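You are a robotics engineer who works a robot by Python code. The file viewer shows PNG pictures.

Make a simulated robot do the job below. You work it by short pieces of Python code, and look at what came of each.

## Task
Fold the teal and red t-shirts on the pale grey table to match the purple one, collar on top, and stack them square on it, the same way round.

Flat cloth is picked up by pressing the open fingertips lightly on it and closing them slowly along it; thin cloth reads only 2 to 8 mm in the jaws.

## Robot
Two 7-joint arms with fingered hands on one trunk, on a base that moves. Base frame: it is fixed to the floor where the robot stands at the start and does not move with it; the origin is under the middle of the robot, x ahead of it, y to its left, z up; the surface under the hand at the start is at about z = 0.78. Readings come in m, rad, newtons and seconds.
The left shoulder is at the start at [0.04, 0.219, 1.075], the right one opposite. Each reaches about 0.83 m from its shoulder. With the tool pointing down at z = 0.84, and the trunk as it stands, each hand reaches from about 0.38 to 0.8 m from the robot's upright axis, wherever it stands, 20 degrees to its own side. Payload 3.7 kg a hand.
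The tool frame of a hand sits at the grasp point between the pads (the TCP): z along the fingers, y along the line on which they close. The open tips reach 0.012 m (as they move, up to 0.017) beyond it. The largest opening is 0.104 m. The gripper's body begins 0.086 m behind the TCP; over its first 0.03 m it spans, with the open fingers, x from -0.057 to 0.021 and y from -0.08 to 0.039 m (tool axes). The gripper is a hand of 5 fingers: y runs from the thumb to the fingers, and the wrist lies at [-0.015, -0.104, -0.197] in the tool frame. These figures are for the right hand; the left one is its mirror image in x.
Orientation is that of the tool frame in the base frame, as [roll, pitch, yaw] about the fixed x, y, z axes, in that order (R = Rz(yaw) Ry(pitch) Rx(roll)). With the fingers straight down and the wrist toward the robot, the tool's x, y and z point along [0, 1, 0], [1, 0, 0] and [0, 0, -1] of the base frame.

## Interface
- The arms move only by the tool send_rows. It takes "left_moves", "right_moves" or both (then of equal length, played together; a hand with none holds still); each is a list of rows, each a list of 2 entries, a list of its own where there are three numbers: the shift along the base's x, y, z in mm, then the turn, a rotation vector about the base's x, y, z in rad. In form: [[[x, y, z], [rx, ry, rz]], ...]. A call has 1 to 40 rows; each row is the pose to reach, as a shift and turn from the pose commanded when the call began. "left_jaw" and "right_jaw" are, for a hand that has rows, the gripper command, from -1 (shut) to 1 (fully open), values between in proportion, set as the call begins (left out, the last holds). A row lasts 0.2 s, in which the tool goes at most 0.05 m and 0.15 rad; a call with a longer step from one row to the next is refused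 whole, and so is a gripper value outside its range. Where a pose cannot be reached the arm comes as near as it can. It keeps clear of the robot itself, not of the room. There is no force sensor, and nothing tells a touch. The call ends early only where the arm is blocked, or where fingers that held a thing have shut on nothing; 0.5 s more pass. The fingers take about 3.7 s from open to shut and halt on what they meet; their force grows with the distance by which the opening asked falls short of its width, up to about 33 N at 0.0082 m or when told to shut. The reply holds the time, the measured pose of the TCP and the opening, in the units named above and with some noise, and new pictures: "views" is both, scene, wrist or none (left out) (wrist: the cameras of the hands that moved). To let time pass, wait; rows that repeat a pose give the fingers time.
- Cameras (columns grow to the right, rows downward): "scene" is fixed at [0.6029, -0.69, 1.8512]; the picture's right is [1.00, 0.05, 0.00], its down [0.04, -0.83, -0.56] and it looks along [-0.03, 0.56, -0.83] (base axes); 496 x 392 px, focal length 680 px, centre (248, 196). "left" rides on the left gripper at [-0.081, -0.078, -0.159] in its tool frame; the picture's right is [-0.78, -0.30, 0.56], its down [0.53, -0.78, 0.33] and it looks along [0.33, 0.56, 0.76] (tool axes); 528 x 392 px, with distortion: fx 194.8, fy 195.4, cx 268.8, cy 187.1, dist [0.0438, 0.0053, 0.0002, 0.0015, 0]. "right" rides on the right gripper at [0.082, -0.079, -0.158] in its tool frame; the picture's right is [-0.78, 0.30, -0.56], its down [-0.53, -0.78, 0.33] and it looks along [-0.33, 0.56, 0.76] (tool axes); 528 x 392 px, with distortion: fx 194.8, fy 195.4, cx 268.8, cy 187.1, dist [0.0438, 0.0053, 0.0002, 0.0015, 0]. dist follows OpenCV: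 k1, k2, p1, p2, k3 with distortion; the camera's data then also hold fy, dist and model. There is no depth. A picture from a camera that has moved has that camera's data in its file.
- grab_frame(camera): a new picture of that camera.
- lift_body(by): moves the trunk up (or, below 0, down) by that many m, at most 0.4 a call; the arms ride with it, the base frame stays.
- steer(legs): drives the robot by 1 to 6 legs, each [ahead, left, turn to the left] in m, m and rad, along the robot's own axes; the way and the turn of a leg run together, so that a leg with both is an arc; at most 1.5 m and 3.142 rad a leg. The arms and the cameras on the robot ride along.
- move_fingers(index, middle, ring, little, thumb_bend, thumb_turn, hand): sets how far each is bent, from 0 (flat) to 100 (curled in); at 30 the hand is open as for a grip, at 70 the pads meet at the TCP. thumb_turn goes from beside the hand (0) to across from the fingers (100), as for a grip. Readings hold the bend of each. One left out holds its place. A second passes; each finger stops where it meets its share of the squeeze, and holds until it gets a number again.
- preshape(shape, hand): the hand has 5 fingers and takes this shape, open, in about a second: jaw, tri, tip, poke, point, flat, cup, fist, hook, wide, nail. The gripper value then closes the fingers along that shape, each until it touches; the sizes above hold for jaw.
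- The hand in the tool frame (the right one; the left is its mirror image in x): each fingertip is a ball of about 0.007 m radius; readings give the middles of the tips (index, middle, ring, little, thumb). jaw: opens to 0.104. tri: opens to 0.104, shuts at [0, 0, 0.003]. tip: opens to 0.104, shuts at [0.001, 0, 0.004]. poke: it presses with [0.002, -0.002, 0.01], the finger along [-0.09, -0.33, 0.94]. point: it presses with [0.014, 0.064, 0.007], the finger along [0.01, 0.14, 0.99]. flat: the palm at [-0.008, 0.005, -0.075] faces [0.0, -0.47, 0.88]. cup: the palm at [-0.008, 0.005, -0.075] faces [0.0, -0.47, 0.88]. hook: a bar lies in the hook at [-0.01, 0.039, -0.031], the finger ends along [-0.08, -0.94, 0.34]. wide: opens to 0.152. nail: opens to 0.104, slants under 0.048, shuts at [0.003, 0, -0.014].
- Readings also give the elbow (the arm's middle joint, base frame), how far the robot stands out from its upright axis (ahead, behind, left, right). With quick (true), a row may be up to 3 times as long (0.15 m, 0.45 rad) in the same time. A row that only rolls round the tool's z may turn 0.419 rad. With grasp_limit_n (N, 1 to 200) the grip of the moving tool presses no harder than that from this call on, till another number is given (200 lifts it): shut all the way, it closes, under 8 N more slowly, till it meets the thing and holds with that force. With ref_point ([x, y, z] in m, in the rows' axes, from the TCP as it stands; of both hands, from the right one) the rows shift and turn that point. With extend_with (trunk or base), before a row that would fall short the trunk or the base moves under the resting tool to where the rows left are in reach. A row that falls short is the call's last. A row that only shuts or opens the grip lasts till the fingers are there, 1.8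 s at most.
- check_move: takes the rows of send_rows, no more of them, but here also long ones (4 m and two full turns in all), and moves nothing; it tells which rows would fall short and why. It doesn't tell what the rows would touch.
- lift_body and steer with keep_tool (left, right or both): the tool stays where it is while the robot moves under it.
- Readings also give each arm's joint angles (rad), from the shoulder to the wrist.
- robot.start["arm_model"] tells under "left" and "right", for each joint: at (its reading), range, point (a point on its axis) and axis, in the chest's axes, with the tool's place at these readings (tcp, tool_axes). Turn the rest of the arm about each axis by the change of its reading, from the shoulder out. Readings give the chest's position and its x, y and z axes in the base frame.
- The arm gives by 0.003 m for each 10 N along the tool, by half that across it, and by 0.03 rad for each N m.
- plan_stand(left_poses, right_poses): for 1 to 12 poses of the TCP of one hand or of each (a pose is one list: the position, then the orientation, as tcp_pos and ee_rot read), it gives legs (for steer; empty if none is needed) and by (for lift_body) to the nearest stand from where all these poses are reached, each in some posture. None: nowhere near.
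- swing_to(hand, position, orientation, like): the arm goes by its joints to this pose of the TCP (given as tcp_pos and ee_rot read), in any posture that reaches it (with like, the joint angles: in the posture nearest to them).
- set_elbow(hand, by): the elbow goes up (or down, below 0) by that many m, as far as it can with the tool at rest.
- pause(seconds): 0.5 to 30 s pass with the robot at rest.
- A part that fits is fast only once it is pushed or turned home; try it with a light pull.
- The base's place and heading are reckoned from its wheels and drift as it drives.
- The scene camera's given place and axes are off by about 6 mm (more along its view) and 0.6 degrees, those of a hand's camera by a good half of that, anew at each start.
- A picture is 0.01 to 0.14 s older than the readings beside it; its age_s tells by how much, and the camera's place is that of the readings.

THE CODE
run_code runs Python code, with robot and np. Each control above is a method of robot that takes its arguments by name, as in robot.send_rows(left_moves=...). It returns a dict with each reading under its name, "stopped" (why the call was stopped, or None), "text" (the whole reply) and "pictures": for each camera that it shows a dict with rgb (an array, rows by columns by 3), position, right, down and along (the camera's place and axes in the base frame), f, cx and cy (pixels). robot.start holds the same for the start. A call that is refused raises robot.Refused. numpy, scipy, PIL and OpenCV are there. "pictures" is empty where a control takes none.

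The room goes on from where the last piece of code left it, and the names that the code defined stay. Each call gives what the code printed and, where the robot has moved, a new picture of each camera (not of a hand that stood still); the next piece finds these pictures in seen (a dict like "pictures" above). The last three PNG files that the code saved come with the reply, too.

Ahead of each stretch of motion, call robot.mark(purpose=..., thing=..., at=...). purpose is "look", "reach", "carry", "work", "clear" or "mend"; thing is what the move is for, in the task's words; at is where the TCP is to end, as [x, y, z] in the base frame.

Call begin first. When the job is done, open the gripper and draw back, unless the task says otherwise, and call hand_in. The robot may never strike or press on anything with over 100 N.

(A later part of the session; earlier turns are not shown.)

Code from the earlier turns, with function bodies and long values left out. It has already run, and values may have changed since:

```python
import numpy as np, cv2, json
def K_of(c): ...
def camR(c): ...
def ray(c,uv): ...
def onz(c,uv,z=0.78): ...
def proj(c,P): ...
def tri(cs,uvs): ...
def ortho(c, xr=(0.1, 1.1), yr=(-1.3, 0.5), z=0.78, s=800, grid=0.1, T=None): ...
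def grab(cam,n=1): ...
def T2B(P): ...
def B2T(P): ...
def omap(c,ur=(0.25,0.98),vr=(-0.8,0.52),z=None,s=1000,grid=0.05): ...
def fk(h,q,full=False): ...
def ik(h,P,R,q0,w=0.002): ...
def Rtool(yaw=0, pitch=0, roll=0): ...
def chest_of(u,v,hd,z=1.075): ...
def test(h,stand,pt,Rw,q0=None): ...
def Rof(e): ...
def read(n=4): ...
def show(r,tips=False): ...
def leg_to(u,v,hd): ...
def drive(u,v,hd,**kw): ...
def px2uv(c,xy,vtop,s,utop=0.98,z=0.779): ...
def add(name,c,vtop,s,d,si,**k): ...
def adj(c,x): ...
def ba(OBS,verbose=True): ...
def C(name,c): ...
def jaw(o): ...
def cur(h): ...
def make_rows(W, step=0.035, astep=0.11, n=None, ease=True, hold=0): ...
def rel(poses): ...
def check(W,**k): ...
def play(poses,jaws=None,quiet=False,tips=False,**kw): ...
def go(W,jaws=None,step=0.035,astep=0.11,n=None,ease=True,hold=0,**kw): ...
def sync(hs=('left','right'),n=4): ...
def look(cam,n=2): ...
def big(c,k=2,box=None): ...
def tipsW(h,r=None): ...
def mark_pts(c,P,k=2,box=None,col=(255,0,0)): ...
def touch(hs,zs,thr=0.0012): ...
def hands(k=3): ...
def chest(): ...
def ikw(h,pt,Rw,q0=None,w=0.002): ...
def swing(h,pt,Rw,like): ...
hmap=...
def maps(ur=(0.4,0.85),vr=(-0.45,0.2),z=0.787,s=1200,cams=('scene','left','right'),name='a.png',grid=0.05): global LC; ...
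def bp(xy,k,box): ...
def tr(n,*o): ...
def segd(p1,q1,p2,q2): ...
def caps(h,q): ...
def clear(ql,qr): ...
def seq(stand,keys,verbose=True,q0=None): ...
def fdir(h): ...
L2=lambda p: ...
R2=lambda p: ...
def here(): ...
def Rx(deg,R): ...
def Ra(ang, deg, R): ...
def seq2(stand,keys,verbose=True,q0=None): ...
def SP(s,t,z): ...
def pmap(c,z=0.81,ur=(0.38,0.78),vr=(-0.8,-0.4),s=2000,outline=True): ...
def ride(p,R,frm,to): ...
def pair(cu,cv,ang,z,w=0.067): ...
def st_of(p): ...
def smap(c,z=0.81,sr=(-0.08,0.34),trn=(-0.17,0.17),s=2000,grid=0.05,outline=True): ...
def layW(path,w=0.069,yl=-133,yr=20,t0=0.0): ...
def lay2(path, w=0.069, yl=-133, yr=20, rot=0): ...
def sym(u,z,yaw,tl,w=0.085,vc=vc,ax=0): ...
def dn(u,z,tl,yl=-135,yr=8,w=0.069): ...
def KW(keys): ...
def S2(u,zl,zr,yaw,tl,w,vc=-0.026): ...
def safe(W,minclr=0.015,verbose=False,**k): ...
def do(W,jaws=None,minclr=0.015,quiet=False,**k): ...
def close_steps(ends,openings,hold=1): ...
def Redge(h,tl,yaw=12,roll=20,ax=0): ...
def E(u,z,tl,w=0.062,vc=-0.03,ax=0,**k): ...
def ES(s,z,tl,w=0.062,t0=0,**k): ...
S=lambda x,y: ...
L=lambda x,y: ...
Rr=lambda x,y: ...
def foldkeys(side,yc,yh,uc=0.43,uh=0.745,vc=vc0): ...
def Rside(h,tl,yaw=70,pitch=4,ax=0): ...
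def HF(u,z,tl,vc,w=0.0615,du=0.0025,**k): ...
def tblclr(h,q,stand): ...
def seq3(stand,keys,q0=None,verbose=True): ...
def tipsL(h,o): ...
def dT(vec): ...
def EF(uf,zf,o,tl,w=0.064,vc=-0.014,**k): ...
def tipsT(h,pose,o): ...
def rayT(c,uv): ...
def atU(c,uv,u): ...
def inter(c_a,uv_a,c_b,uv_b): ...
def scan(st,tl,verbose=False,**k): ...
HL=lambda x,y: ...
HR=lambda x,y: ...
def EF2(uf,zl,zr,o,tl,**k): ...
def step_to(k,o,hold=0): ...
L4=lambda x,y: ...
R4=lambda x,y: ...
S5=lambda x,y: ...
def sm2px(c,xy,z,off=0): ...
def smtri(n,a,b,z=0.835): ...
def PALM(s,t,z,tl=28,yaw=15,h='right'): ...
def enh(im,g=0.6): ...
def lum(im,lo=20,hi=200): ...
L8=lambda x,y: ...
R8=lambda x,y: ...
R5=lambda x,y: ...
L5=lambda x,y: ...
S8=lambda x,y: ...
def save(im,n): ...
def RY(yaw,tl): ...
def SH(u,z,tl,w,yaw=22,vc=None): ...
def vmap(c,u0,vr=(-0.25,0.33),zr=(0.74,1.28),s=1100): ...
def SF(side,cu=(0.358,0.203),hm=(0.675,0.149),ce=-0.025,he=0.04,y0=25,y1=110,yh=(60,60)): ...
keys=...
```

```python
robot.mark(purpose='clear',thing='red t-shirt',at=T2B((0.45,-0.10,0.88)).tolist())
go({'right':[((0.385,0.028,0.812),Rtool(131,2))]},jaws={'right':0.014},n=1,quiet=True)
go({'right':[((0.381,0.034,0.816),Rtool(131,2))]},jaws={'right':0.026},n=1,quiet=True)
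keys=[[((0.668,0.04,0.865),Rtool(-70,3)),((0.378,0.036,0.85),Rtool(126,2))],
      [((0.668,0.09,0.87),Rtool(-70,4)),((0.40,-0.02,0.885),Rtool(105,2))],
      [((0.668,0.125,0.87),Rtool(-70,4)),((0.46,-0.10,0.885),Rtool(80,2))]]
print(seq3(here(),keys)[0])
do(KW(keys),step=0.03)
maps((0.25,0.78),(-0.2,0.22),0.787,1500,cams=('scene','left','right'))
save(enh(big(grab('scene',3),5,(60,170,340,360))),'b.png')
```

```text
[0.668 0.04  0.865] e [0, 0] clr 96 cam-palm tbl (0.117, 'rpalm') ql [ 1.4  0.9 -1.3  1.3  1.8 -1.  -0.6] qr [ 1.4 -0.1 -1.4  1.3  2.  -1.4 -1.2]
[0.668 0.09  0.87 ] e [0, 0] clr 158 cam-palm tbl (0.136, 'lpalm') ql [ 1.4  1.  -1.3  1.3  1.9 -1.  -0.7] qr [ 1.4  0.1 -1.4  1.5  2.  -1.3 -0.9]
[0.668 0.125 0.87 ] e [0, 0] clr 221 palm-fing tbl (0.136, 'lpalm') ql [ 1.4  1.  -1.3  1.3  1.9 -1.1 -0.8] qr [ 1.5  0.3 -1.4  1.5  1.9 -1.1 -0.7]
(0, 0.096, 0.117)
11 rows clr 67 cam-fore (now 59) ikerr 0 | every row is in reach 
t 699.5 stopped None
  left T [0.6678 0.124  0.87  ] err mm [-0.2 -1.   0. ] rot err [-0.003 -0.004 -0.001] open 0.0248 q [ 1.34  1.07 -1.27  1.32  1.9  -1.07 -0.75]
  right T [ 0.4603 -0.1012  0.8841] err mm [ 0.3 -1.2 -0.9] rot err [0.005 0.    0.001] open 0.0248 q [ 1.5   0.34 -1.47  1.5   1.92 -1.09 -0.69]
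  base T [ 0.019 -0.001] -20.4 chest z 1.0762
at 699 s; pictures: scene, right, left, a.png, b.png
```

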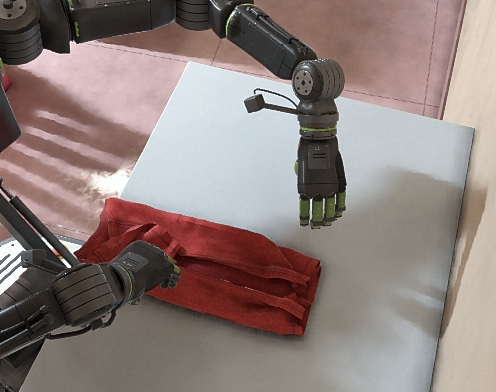

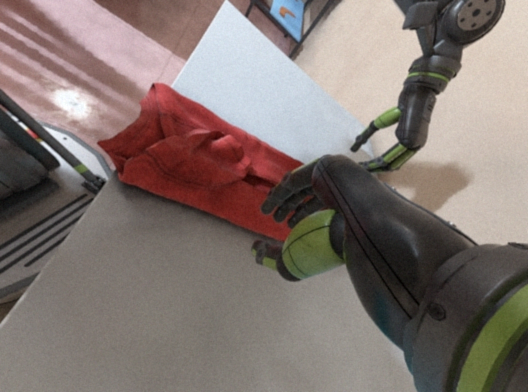

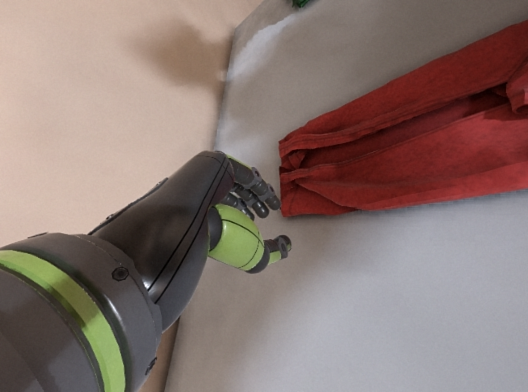

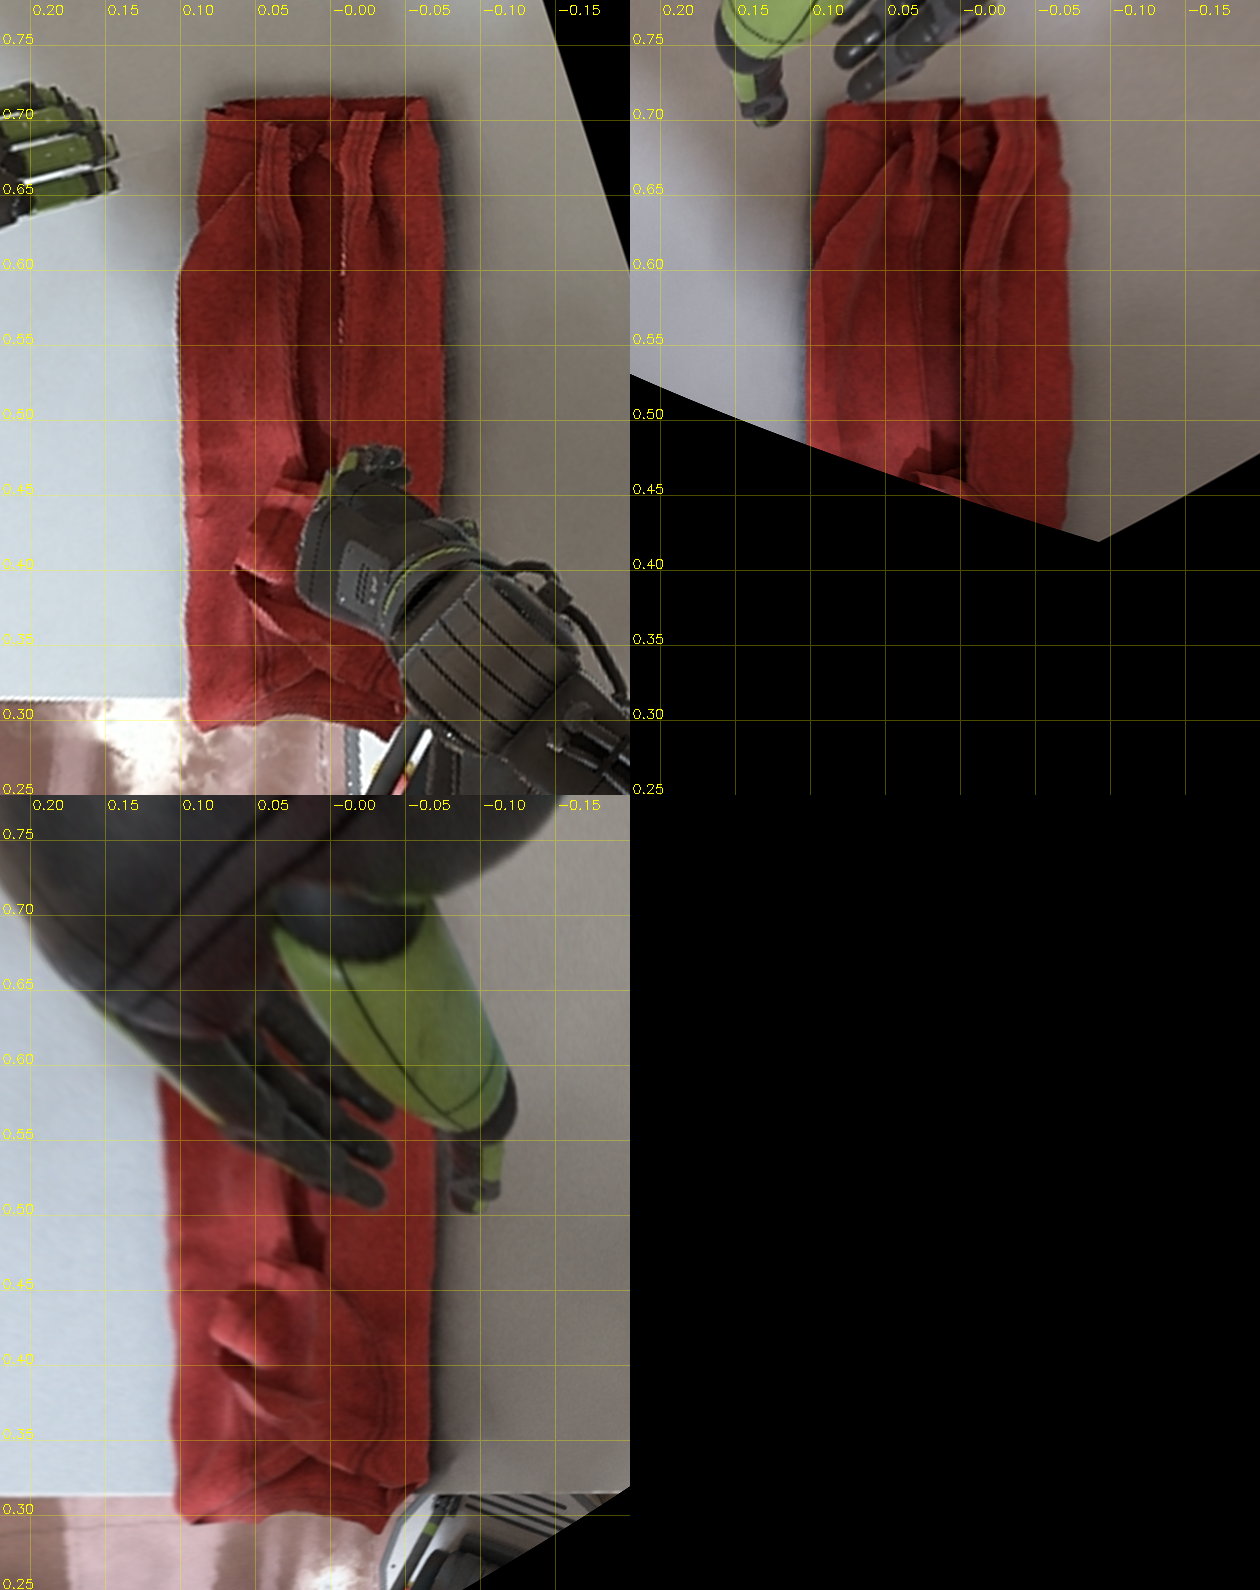

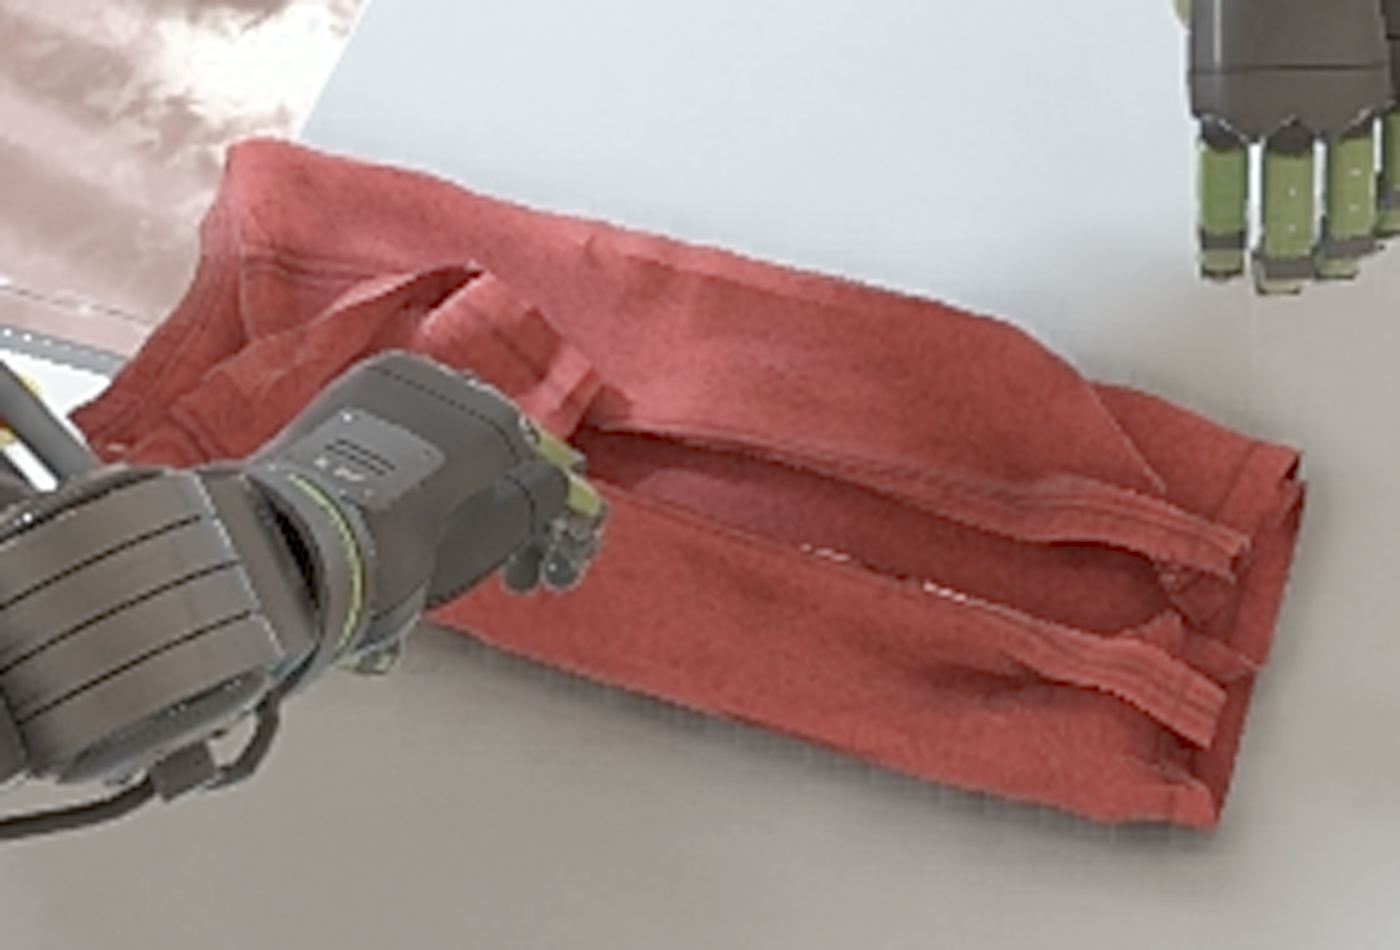

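```python
vc=0.012
k1=[HF(0.682,0.825,-4,vc,0.075,pitch=6),HF(0.682,0.79,-4,vc,0.063,pitch=5),HF(0.630,0.880,18,vc,0.063),HF(0.578,0.925,34,vc+0.002,0.063),HF(0.538,0.944,44,vc+0.003,0.063)]
k2=[HF(0.538,0.944,44,vc+0.003,0.063)]+[HF(u,z,t,vc+0.004,0.063) for u,z,t in [(0.492,0.938,60),(0.437,0.90,77),(0.390,0.852,90),(0.352,0.828,96)]]+[HF(0.315,0.828,94,vc+0.004,0.076),HF(0.275,0.845,85,vc+0.004,0.076)]
for st in [(0.02,0.014,0),(0.04,0.014,0)]:
    r,q=seq3(st+(1.076,),k1); print(st,r)
r,q=seq3((-0.14,0.014,0,1.076),k2,q0=q); print(r)
```

```text
[0.684 0.087 0.825] e [2, 0] clr 68 fing-fing tbl (0.09, 'lpalm') ql [ 1.4  0.  -1.3  0.2  1.9 -1.2 -1.2] qr [ 1.4  0.1 -1.4  0.3  2.  -1.2 -1.2]
[0.684 0.075 0.79 ] e [7, 3] clr 43 fing-fing tbl (0.056, 'lpalm') ql [ 1.4 -0.  -1.3  0.1  1.9 -1.2 -1.2] qr [ 1.4  0.  -1.3  0.1  2.  -1.2 -1.3]
[0.632 0.075 0.88 ] e [0, 0] clr 39 fing-fing tbl (0.145, 'lpalm') ql [ 1.3  0.6 -1.3  1.4  1.5 -0.9 -0.6] qr [ 1.4  0.6 -1.3  1.4  1.5 -0.8 -0.6]
[0.58  0.077 0.925] e [0, 0] clr 39 fing-fing tbl (0.175, 'lfore') ql [ 1.2  0.7 -1.2  1.9  1.1 -0.8 -0.3] qr [ 1.3  0.8 -1.2  1.9  1.1 -0.8 -0.2]
[0.54  0.078 0.944] e [0, 0] clr 39 fing-fing tbl (0.161, 'lup') ql [ 1.1  0.8 -1.1  2.1  0.8 -0.8 -0.1] qr [ 1.2  0.8 -1.2  2.1  0.7 -0.8 -0.1]
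(0.02, 0.014, 0) (7, 0.039, 0.056)
[0.684 0.087 0.825] e [0, 0] clr 68 fing-fing tbl (0.09, 'lpalm') ql [ 1.4  0.2 -1.3  0.6  1.9 -1.2 -1. ] qr [ 1.4  0.3 -1.4  0.7  2.  -1.1 -1. ]
[0.684 0.075 0.79 ] e [0, 0] clr 42 fing-fing tbl (0.055, 'lpalm') ql [ 1.3  0.2 -1.3  0.5  1.9 -1.1 -1.1] qr [ 1.4  0.2 -1.4  0.6  2.  -1.1 -1. ]
[0.632 0.075 0.88 ] e [0, 0] clr 39 fing-fing tbl (0.145, 'lpalm') ql [ 1.3  0.6 -1.3  1.5  1.4 -0.8 -0.5] qr [ 1.4  0.6 -1.4  1.5  1.5 -0.8 -0.5]
[0.58  0.077 0.925] e [0, 0] clr 39 fing-fing tbl (0.177, 'lfore') ql [ 1.2  0.8 -1.2  1.9  1.  -0.8 -0.2] qr [ 1.3  0.8 -1.3  2.   1.  -0.8 -0.2]
[0.54  0.078 0.944] e [0, 0] clr 39 fing-fing tbl (0.163, 'lfore') ql [ 1.1  0.8 -1.1  2.2  0.7 -0.8 -0.1] qr [ 1.2  0.9 -1.2  2.2  0.7 -0.8 -0. ]
(0.04, 0.014, 0) (0, 0.039, 0.055)
[0.54  0.078 0.944] e [0, 0] clr 39 fing-fing tbl (0.175, 'lcam') ql [ 1.3  0.5 -1.1  1.4  1.2 -0.6 -0.7] qr [ 1.3  0.6 -1.2  1.4  1.2 -0.6 -0.7]
[0.494 0.079 0.938] e [0, 0] clr 39 fing-fing tbl (0.114, 'lcam') ql [ 0.9  0.6 -0.9  1.7  0.7 -0.5 -0.6] qr [ 1.   0.6 -0.9  1.8  0.7 -0.5 -0.5]
[0.44  0.079 0.9  ] e [0, 0] clr 39 fing-fing tbl (0.045, 'lcam') ql [ 0.5  0.5 -0.7  1.9  0.3 -0.3 -0.7] qr [ 0.5  0.6 -0.7  1.9  0.2 -0.3 -0.7]
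[0.392 0.079 0.852] e [0, 0] clr 39 fing-fing tbl (0.036, 'lpalm') ql [ 0.2  0.5 -0.6  1.9  0.1  0.1 -0.9] qr [ 0.2  0.5 -0.6  1.9  0.1  0.1 -0.9]
[0.354 0.079 0.828] e [0, 0] clr 39 fing-fing tbl (0.023, 'lpalm') ql [ 0.   0.4 -0.6  1.8  0.1  0.3 -1. ] qr [ 0.   0.4 -0.5  1.9 -0.   0.3 -1. ]
[0.318 0.092 0.828] e [0, 0] clr 65 fing-fing tbl (0.054, 'lpalm') ql [-0.1  0.5 -0.5  2.   0.1  0.2 -1. ] qr [-0.1  0.5 -0.5  2.   0.   0.2 -1. ]
[0.278 0.092 0.845] e [0, 0] clr 65 fing-fing tbl (0.103, 'lpalm') ql [-0.2  0.5 -0.5  2.2  0.1 -0.  -1. ] qr [-0.2  0.5 -0.5  2.2  0.  -0.  -1. ]
(0, 0.039, 0.023)
at 699 s; pictures: none, as the robot has not moved
```

```python
robot.mark(purpose='reach',thing='red t-shirt',at=T2B((0.682,0.075,0.79)).tolist())
drive(0.055,0.014,0,keep_tool='both')
kk=HF(0.680,0.832,-4,vc,0.076,pitch=6)
do(KW([[((0.675,0.11,0.865),Rtool(-70,5)),((0.62,-0.085,0.87),Rtool(73,5))],kk]),jaws={'left':0.04,'right':0.04})
hmap(0.787); save(np.hstack([enh(big(grab('left',3),3,(130,20,430,330))),enh(big(grab('right',3),3,(100,20,400,330)))]),'hands.png')
```

```text
t 703.1 stopped None
  left T [0.6681 0.125  0.8709] err mm [0. 0. 0.] rot err [0. 0. 0.] open 0.0248 q [ 1.42  0.53 -1.33  1.09  1.85 -1.11 -0.77]
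  right T [ 0.461  -0.101   0.8848] err mm [0. 0. 0.] rot err [0. 0. 0.] open 0.0248 q [ 1.49  0.97 -1.47  2.02  1.81 -0.98 -0.43]
  base T [0.055 0.01 ] 0.0 chest z 1.0769
9 rows clr 70 fing-fing (now 221) ikerr 0 | every row is in reach 
t 705.3 stopped None
  left T [0.6826 0.0889 0.8318] err mm [ 0.1  0.9 -0.2] rot err [-0.001 -0.002 -0.004] open 0.0376 q [ 1.36  0.37 -1.3   0.87  1.88 -1.11 -0.86]
  right T [ 0.6776 -0.0635  0.8317] err mm [ 0.1  0.5 -0.3] rot err [0.003 0.001 0.001] open 0.0389 q [ 1.4   0.39 -1.39  0.91  1.95 -1.07 -0.85]
  base T [0.055 0.01 ] 0.0 chest z 1.0772
at 705 s; pictures: scene, right, left, hmap.png, hands.png
```

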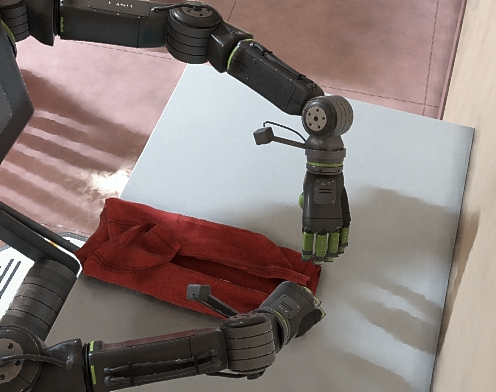

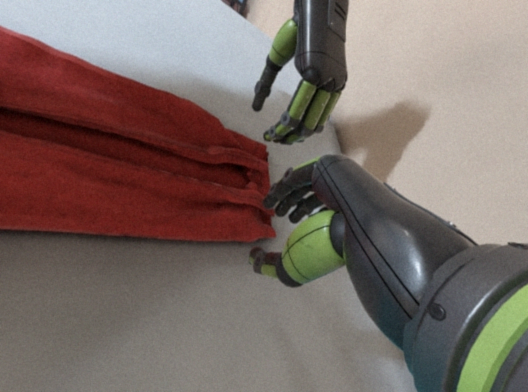

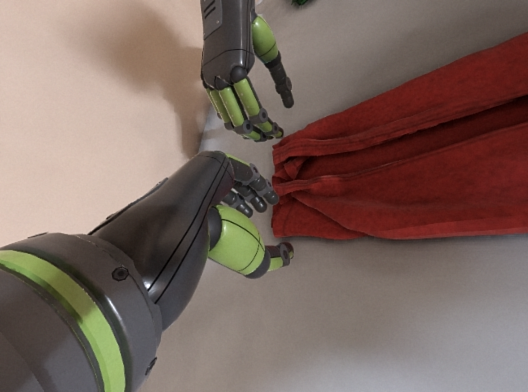

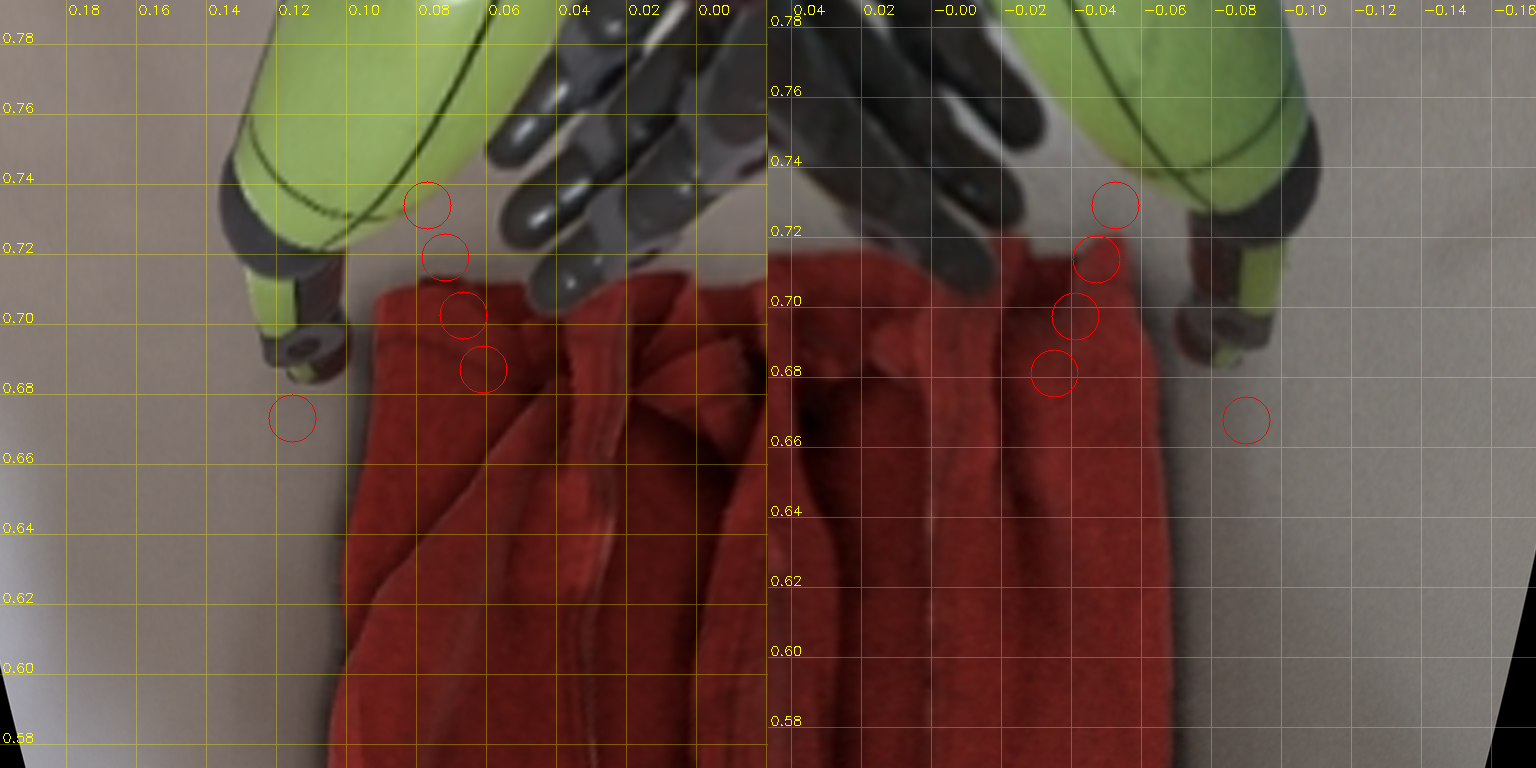

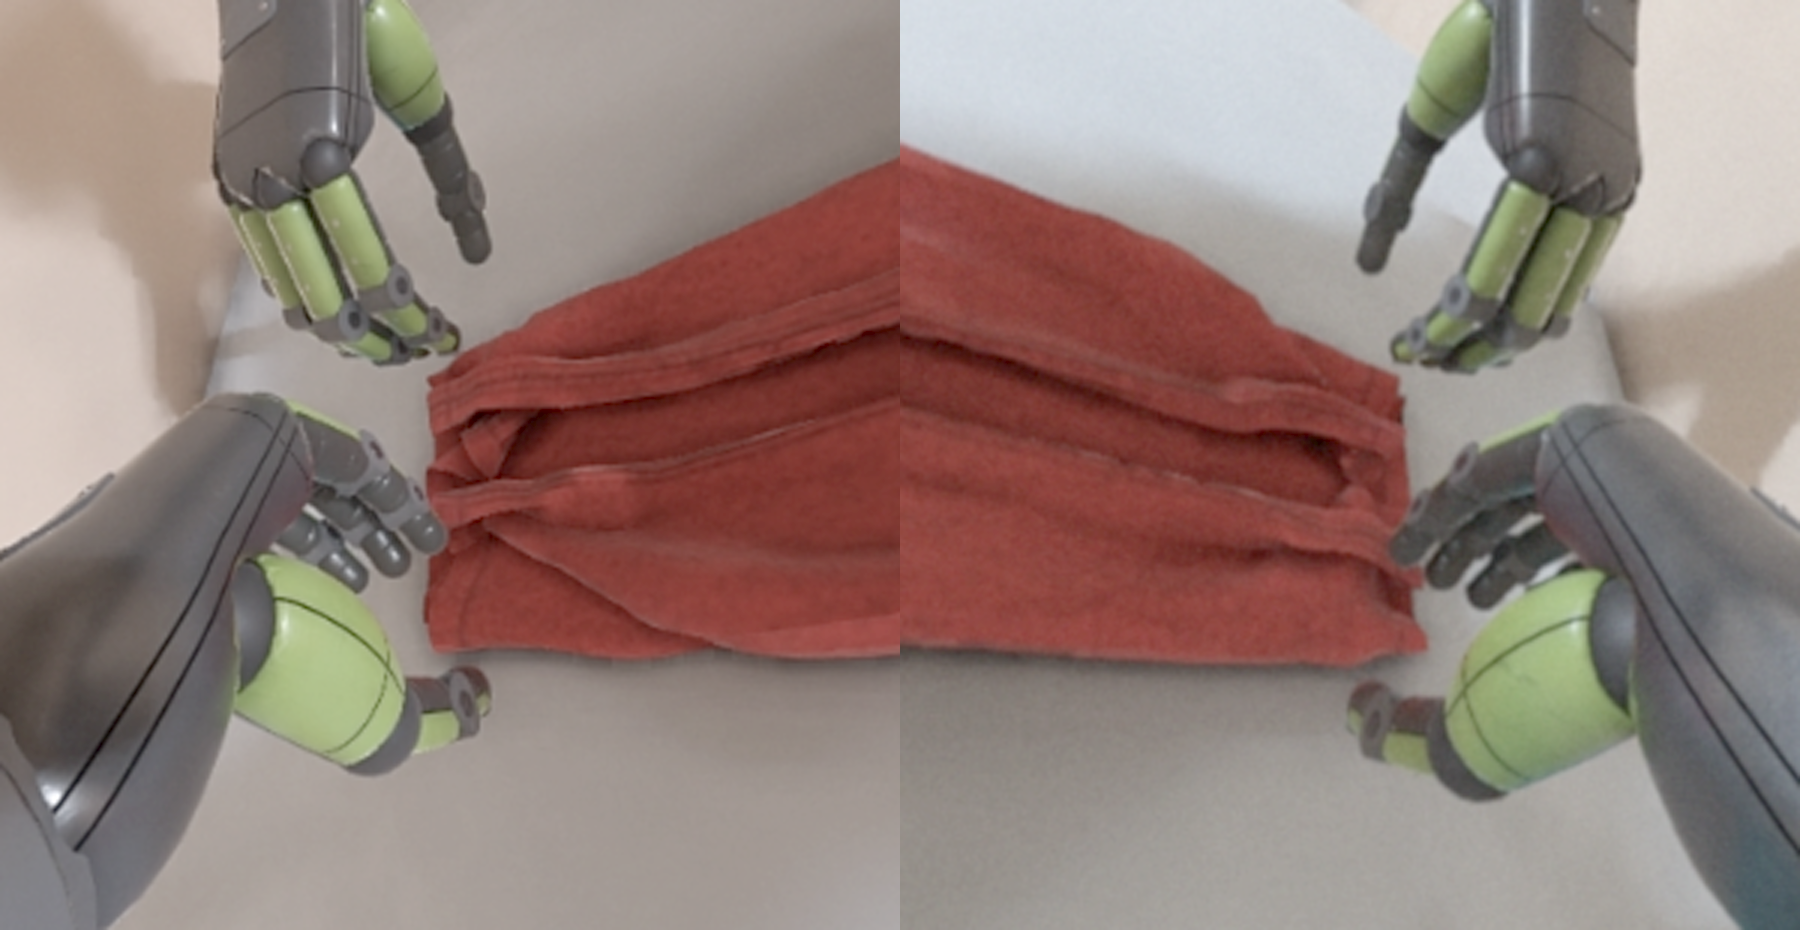

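```python
def HF0(u,z,tl,vc,w,**k): return HF(u,z,tl,vc,w,du=0.0,**k)
kk=HF0(0.676,0.7905,-4,vc,0.073,pitch=6)
do(KW([kk]),step=0.014,hold=1)
print(B2T(tipsW('left')).round(3),B2T(tipsW('right')).round(3))
kk=HF0(0.678,0.7892,-4,vc,0.0645,pitch=5)
close_steps({'left':kk[0],'right':kk[1]},[0.032,0.024,0.016],hold=0)
print(B2T(tipsW('left')).round(3),B2T(tipsW('right')).round(3))
save(np.hstack([enh(big(grab('left',3),4,(170,60,400,300))),enh(big(grab('right',3),4,(140,60,380,300)))]),'hands.png')
```

```text
5 rows clr 64 fing-fing (now 70) ikerr 0 | every row is in reach 
t 707.5 stopped None
  left T [0.6761 0.0858 0.7905] err mm [0.1 0.8 0. ] rot err [-0.001 -0.003 -0.004] open 0.0399 q [ 1.29  0.36 -1.3   0.87  1.85 -1.06 -0.9 ]
  right T [ 0.6768 -0.0605  0.7918] err mm [0.8 0.5 1.3] rot err [ 0.003 -0.001 -0.001] open 0.0396 q [ 1.34  0.37 -1.42  0.87  1.96 -1.01 -0.91]
  base T [0.055 0.01 ] 0.0 chest z 1.0769
[[0.68  0.058 0.789]
 [0.696 0.064 0.789]
 [0.713 0.069 0.79 ]
 [0.728 0.074 0.801]
 [0.667 0.111 0.785]] [[ 0.681 -0.033  0.79 ]
 [ 0.696 -0.038  0.789]
 [ 0.713 -0.044  0.792]
 [ 0.728 -0.05   0.804]
 [ 0.667 -0.087  0.787]]
0 708.3 {'left': (0.0264, np.float64(-0.7)), 'right': (0.029, np.float64(1.1))} None
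1 709.9 {'left': (0.0238, np.float64(0.3)), 'right': (0.0135, np.float64(0.6))} None
2 710.7 {'left': (0.0175, np.float64(0.6)), 'right': (0.0135, np.float64(1.5))} None
[[0.677 0.06  0.787]
 [0.693 0.067 0.787]
 [0.708 0.073 0.789]
 [0.724 0.076 0.8  ]
 [0.672 0.092 0.786]] [[ 0.678 -0.033  0.788]
 [ 0.693 -0.041  0.787]
 [ 0.709 -0.046  0.789]
 [ 0.725 -0.051  0.801]
 [ 0.673 -0.063  0.786]]
at 711 s; pictures: scene, right, left, hands.png
```

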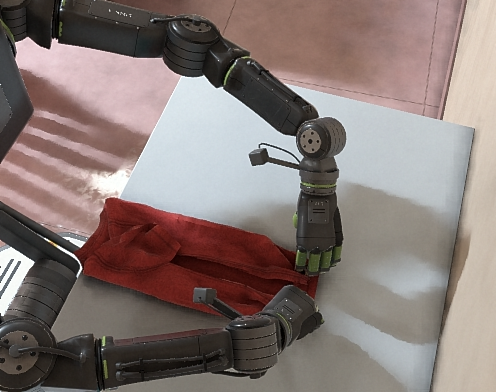

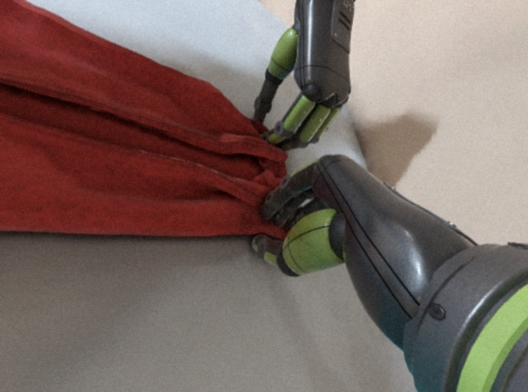

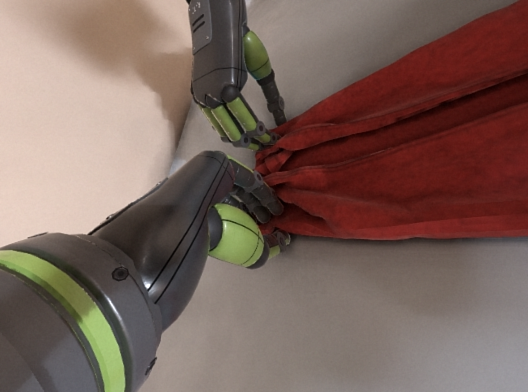

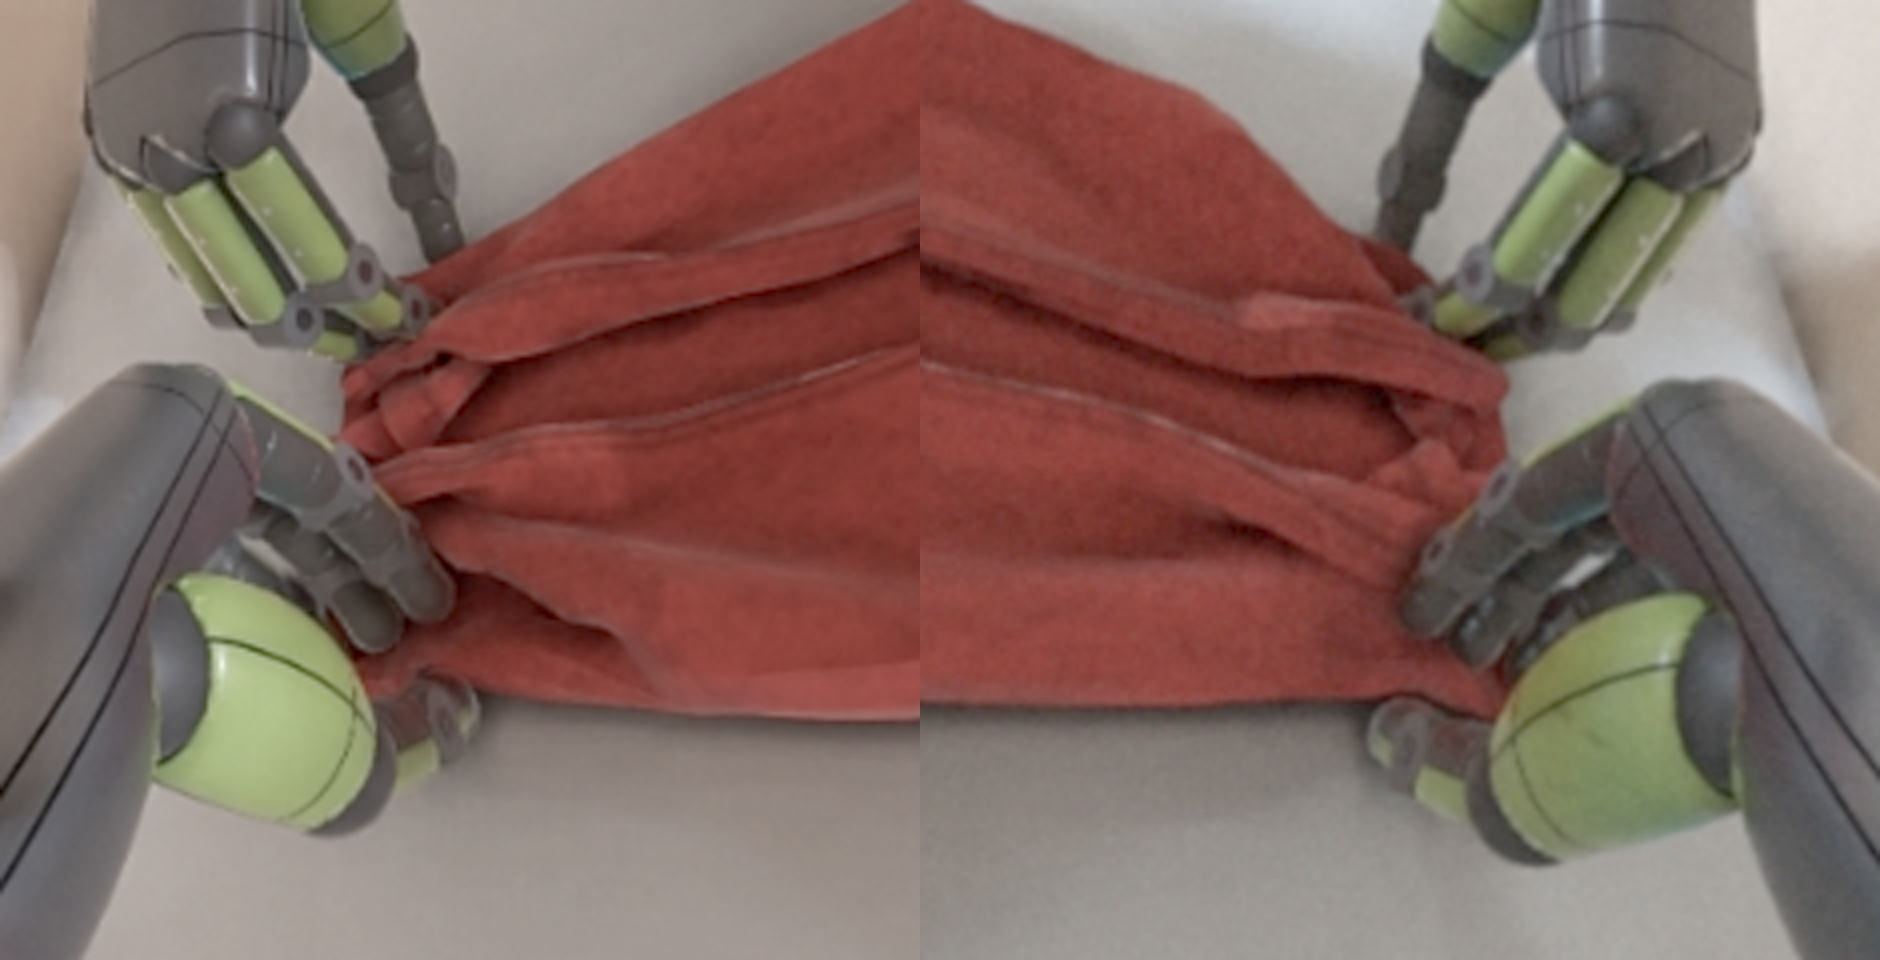

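```python
kk=HF0(0.679,0.789,-4,vc,0.0615,pitch=5)
close_steps({'left':kk[0],'right':kk[1]},[0.008,0.0])
print(B2T(tipsW('left')).round(3),B2T(tipsW('right')).round(3))
robot.mark(purpose='work',thing='red t-shirt',at=T2B((0.352,0.075,0.828)).tolist())
do(KW([HF0(0.668,0.83,4,vc,0.0615,pitch=5)]),step=0.014)
save(np.hstack([enh(big(grab('left',3),3,(170,60,480,300))),enh(big(grab('right',3),3,(60,60,380,300)))]),'hands.png')
save(enh(big(grab('scene',3),5,(200,200,380,370))),'b.png')
```

```text
0 712.0 {'left': (0.0092, np.float64(0.8)), 'right': (0.0119, np.float64(0.4))} None
1 713.0 {'left': (0.0036, np.float64(0.6)), 'right': (0.0053, np.float64(1.3))} None
[[0.673 0.062 0.787]
 [0.69  0.071 0.787]
 [0.704 0.079 0.788]
 [0.722 0.084 0.798]
 [0.678 0.075 0.79 ]] [[ 0.677 -0.035  0.787]
 [ 0.692 -0.044  0.787]
 [ 0.706 -0.053  0.789]
 [ 0.723 -0.057  0.8  ]
 [ 0.676 -0.051  0.791]]
4 rows clr 39 fing-fing (now 38) ikerr 0 | every row is in reach 
t 714.6 stopped None
  left T [0.6678 0.0746 0.8287] err mm [-0.2  1.1 -1.3] rot err [-0.003  0.001 -0.001] open 0.0036 q [ 1.34  0.47 -1.35  1.16  1.76 -0.93 -0.73]
  right T [ 0.6674 -0.048   0.83  ] err mm [-0.6  1.5  0. ] rot err [0.002 0.004 0.003] open 0.0 q [ 1.39  0.48 -1.44  1.15  1.83 -0.89 -0.74]
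  base T [0.055 0.01 ] 0.0 chest z 1.0775
at 715 s; pictures: scene, right, left, hands.png, b.png
```

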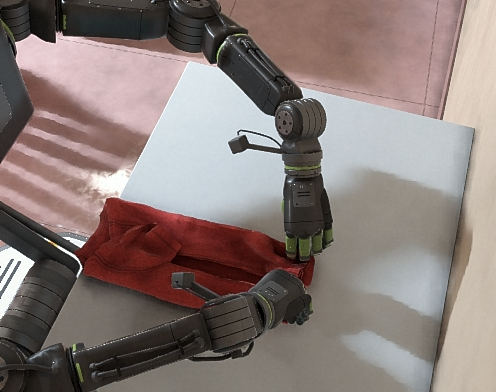

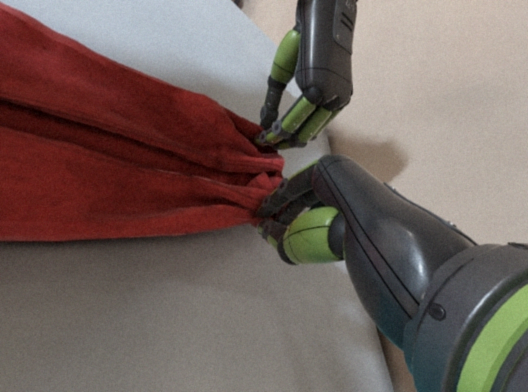

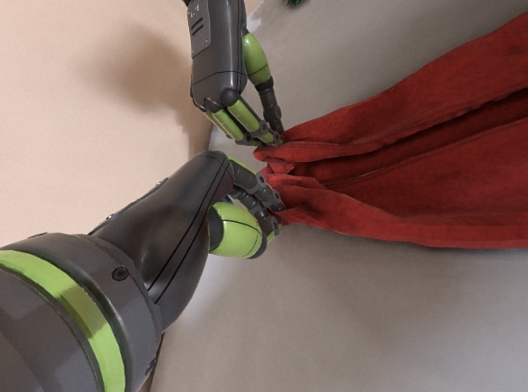

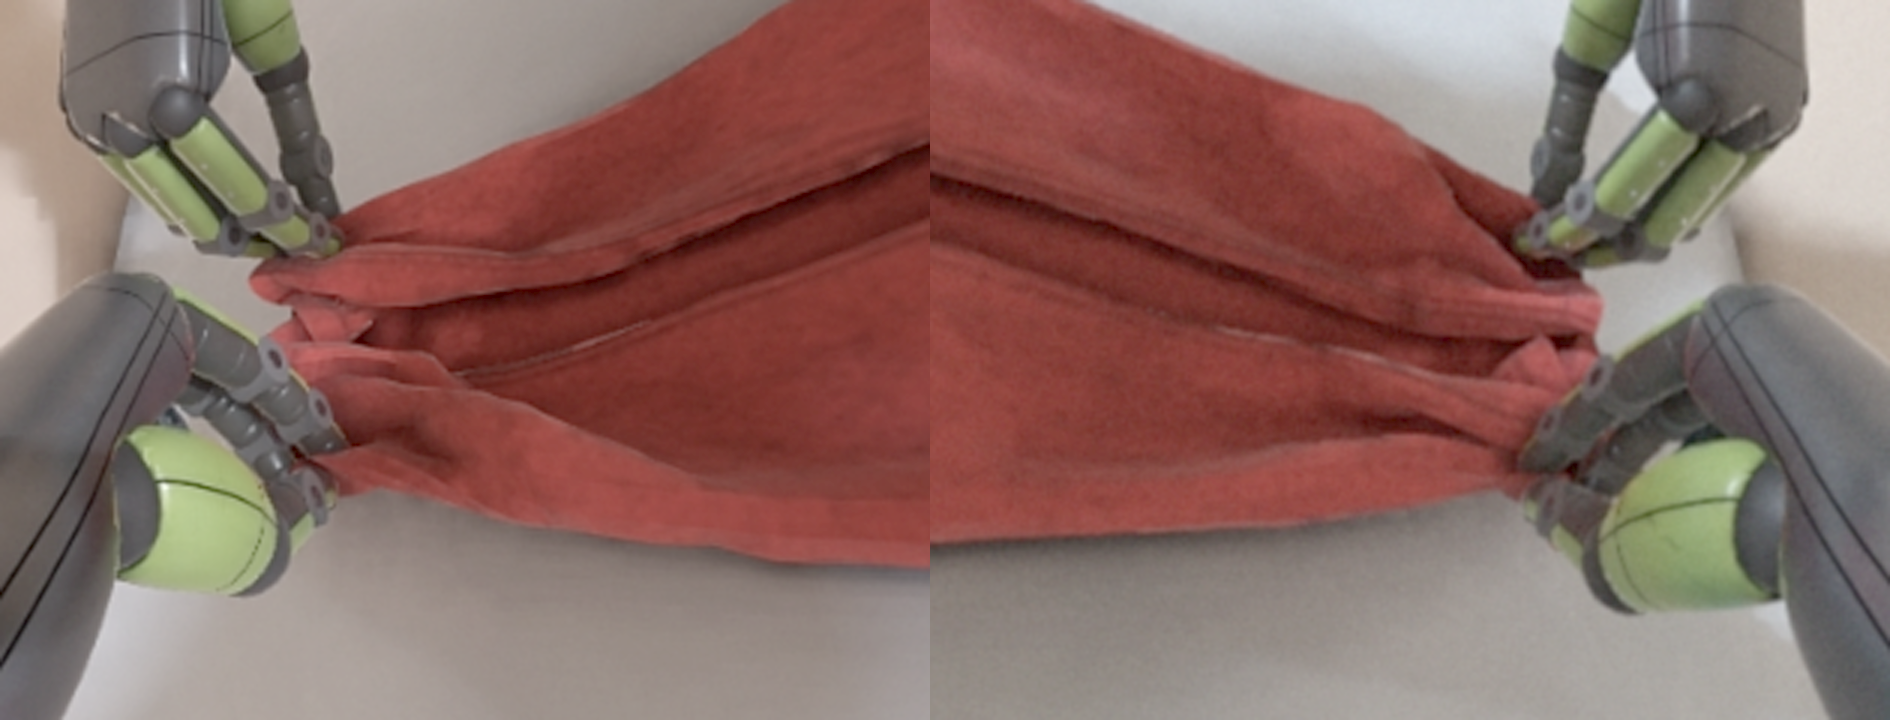

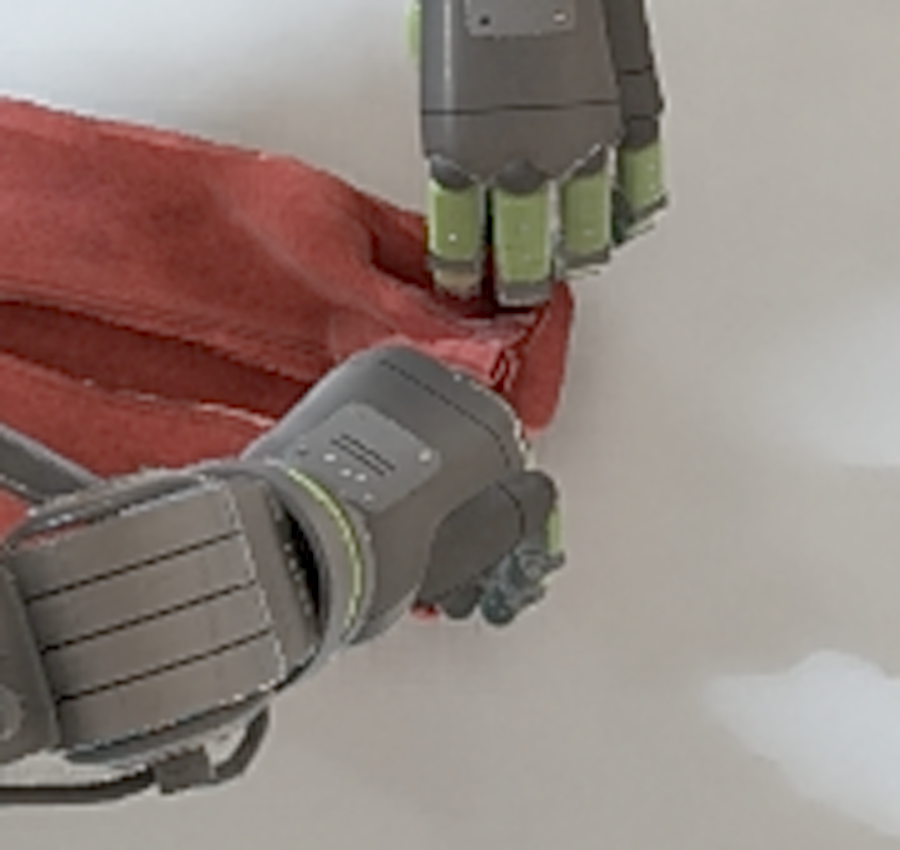

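```python
W=0.0615
do(KW([HF0(0.628,0.882,18,vc+0.001,W,pitch=5),HF0(0.578,0.925,34,vc+0.002,W,pitch=5),HF0(0.538,0.944,44,vc+0.003,W,pitch=5)]),step=0.022,astep=0.09)
save(np.hstack([enh(big(grab('left',3),2.5,(150,0,528,392))),enh(big(grab('right',3),2.5,(0,0,380,392)))]),'hands.png')
save(enh(big(grab('scene',3),4,(40,130,380,380))),'b.png')
```

```text
11 rows clr 39 fing-fing (now 38) ikerr 0 | every row is in reach 
t 717.9 stopped None
  left T [0.5374 0.0781 0.9436] err mm [-0.6  1.6 -0.4] rot err [-0.     0.001 -0.001] open 0.0033 q [ 1.29  0.93 -1.31  2.28  0.64 -0.76  0.11]
  right T [ 0.5378 -0.045   0.9443] err mm [-0.2  1.5  0.3] rot err [0.002 0.004 0.004] open 0.0 q [ 1.4   0.92 -1.44  2.27  0.6  -0.74  0.22]
  base T [0.055 0.01 ] 0.0 chest z 1.0768
at 718 s; pictures: scene, right, left, hands.png, b.png
```

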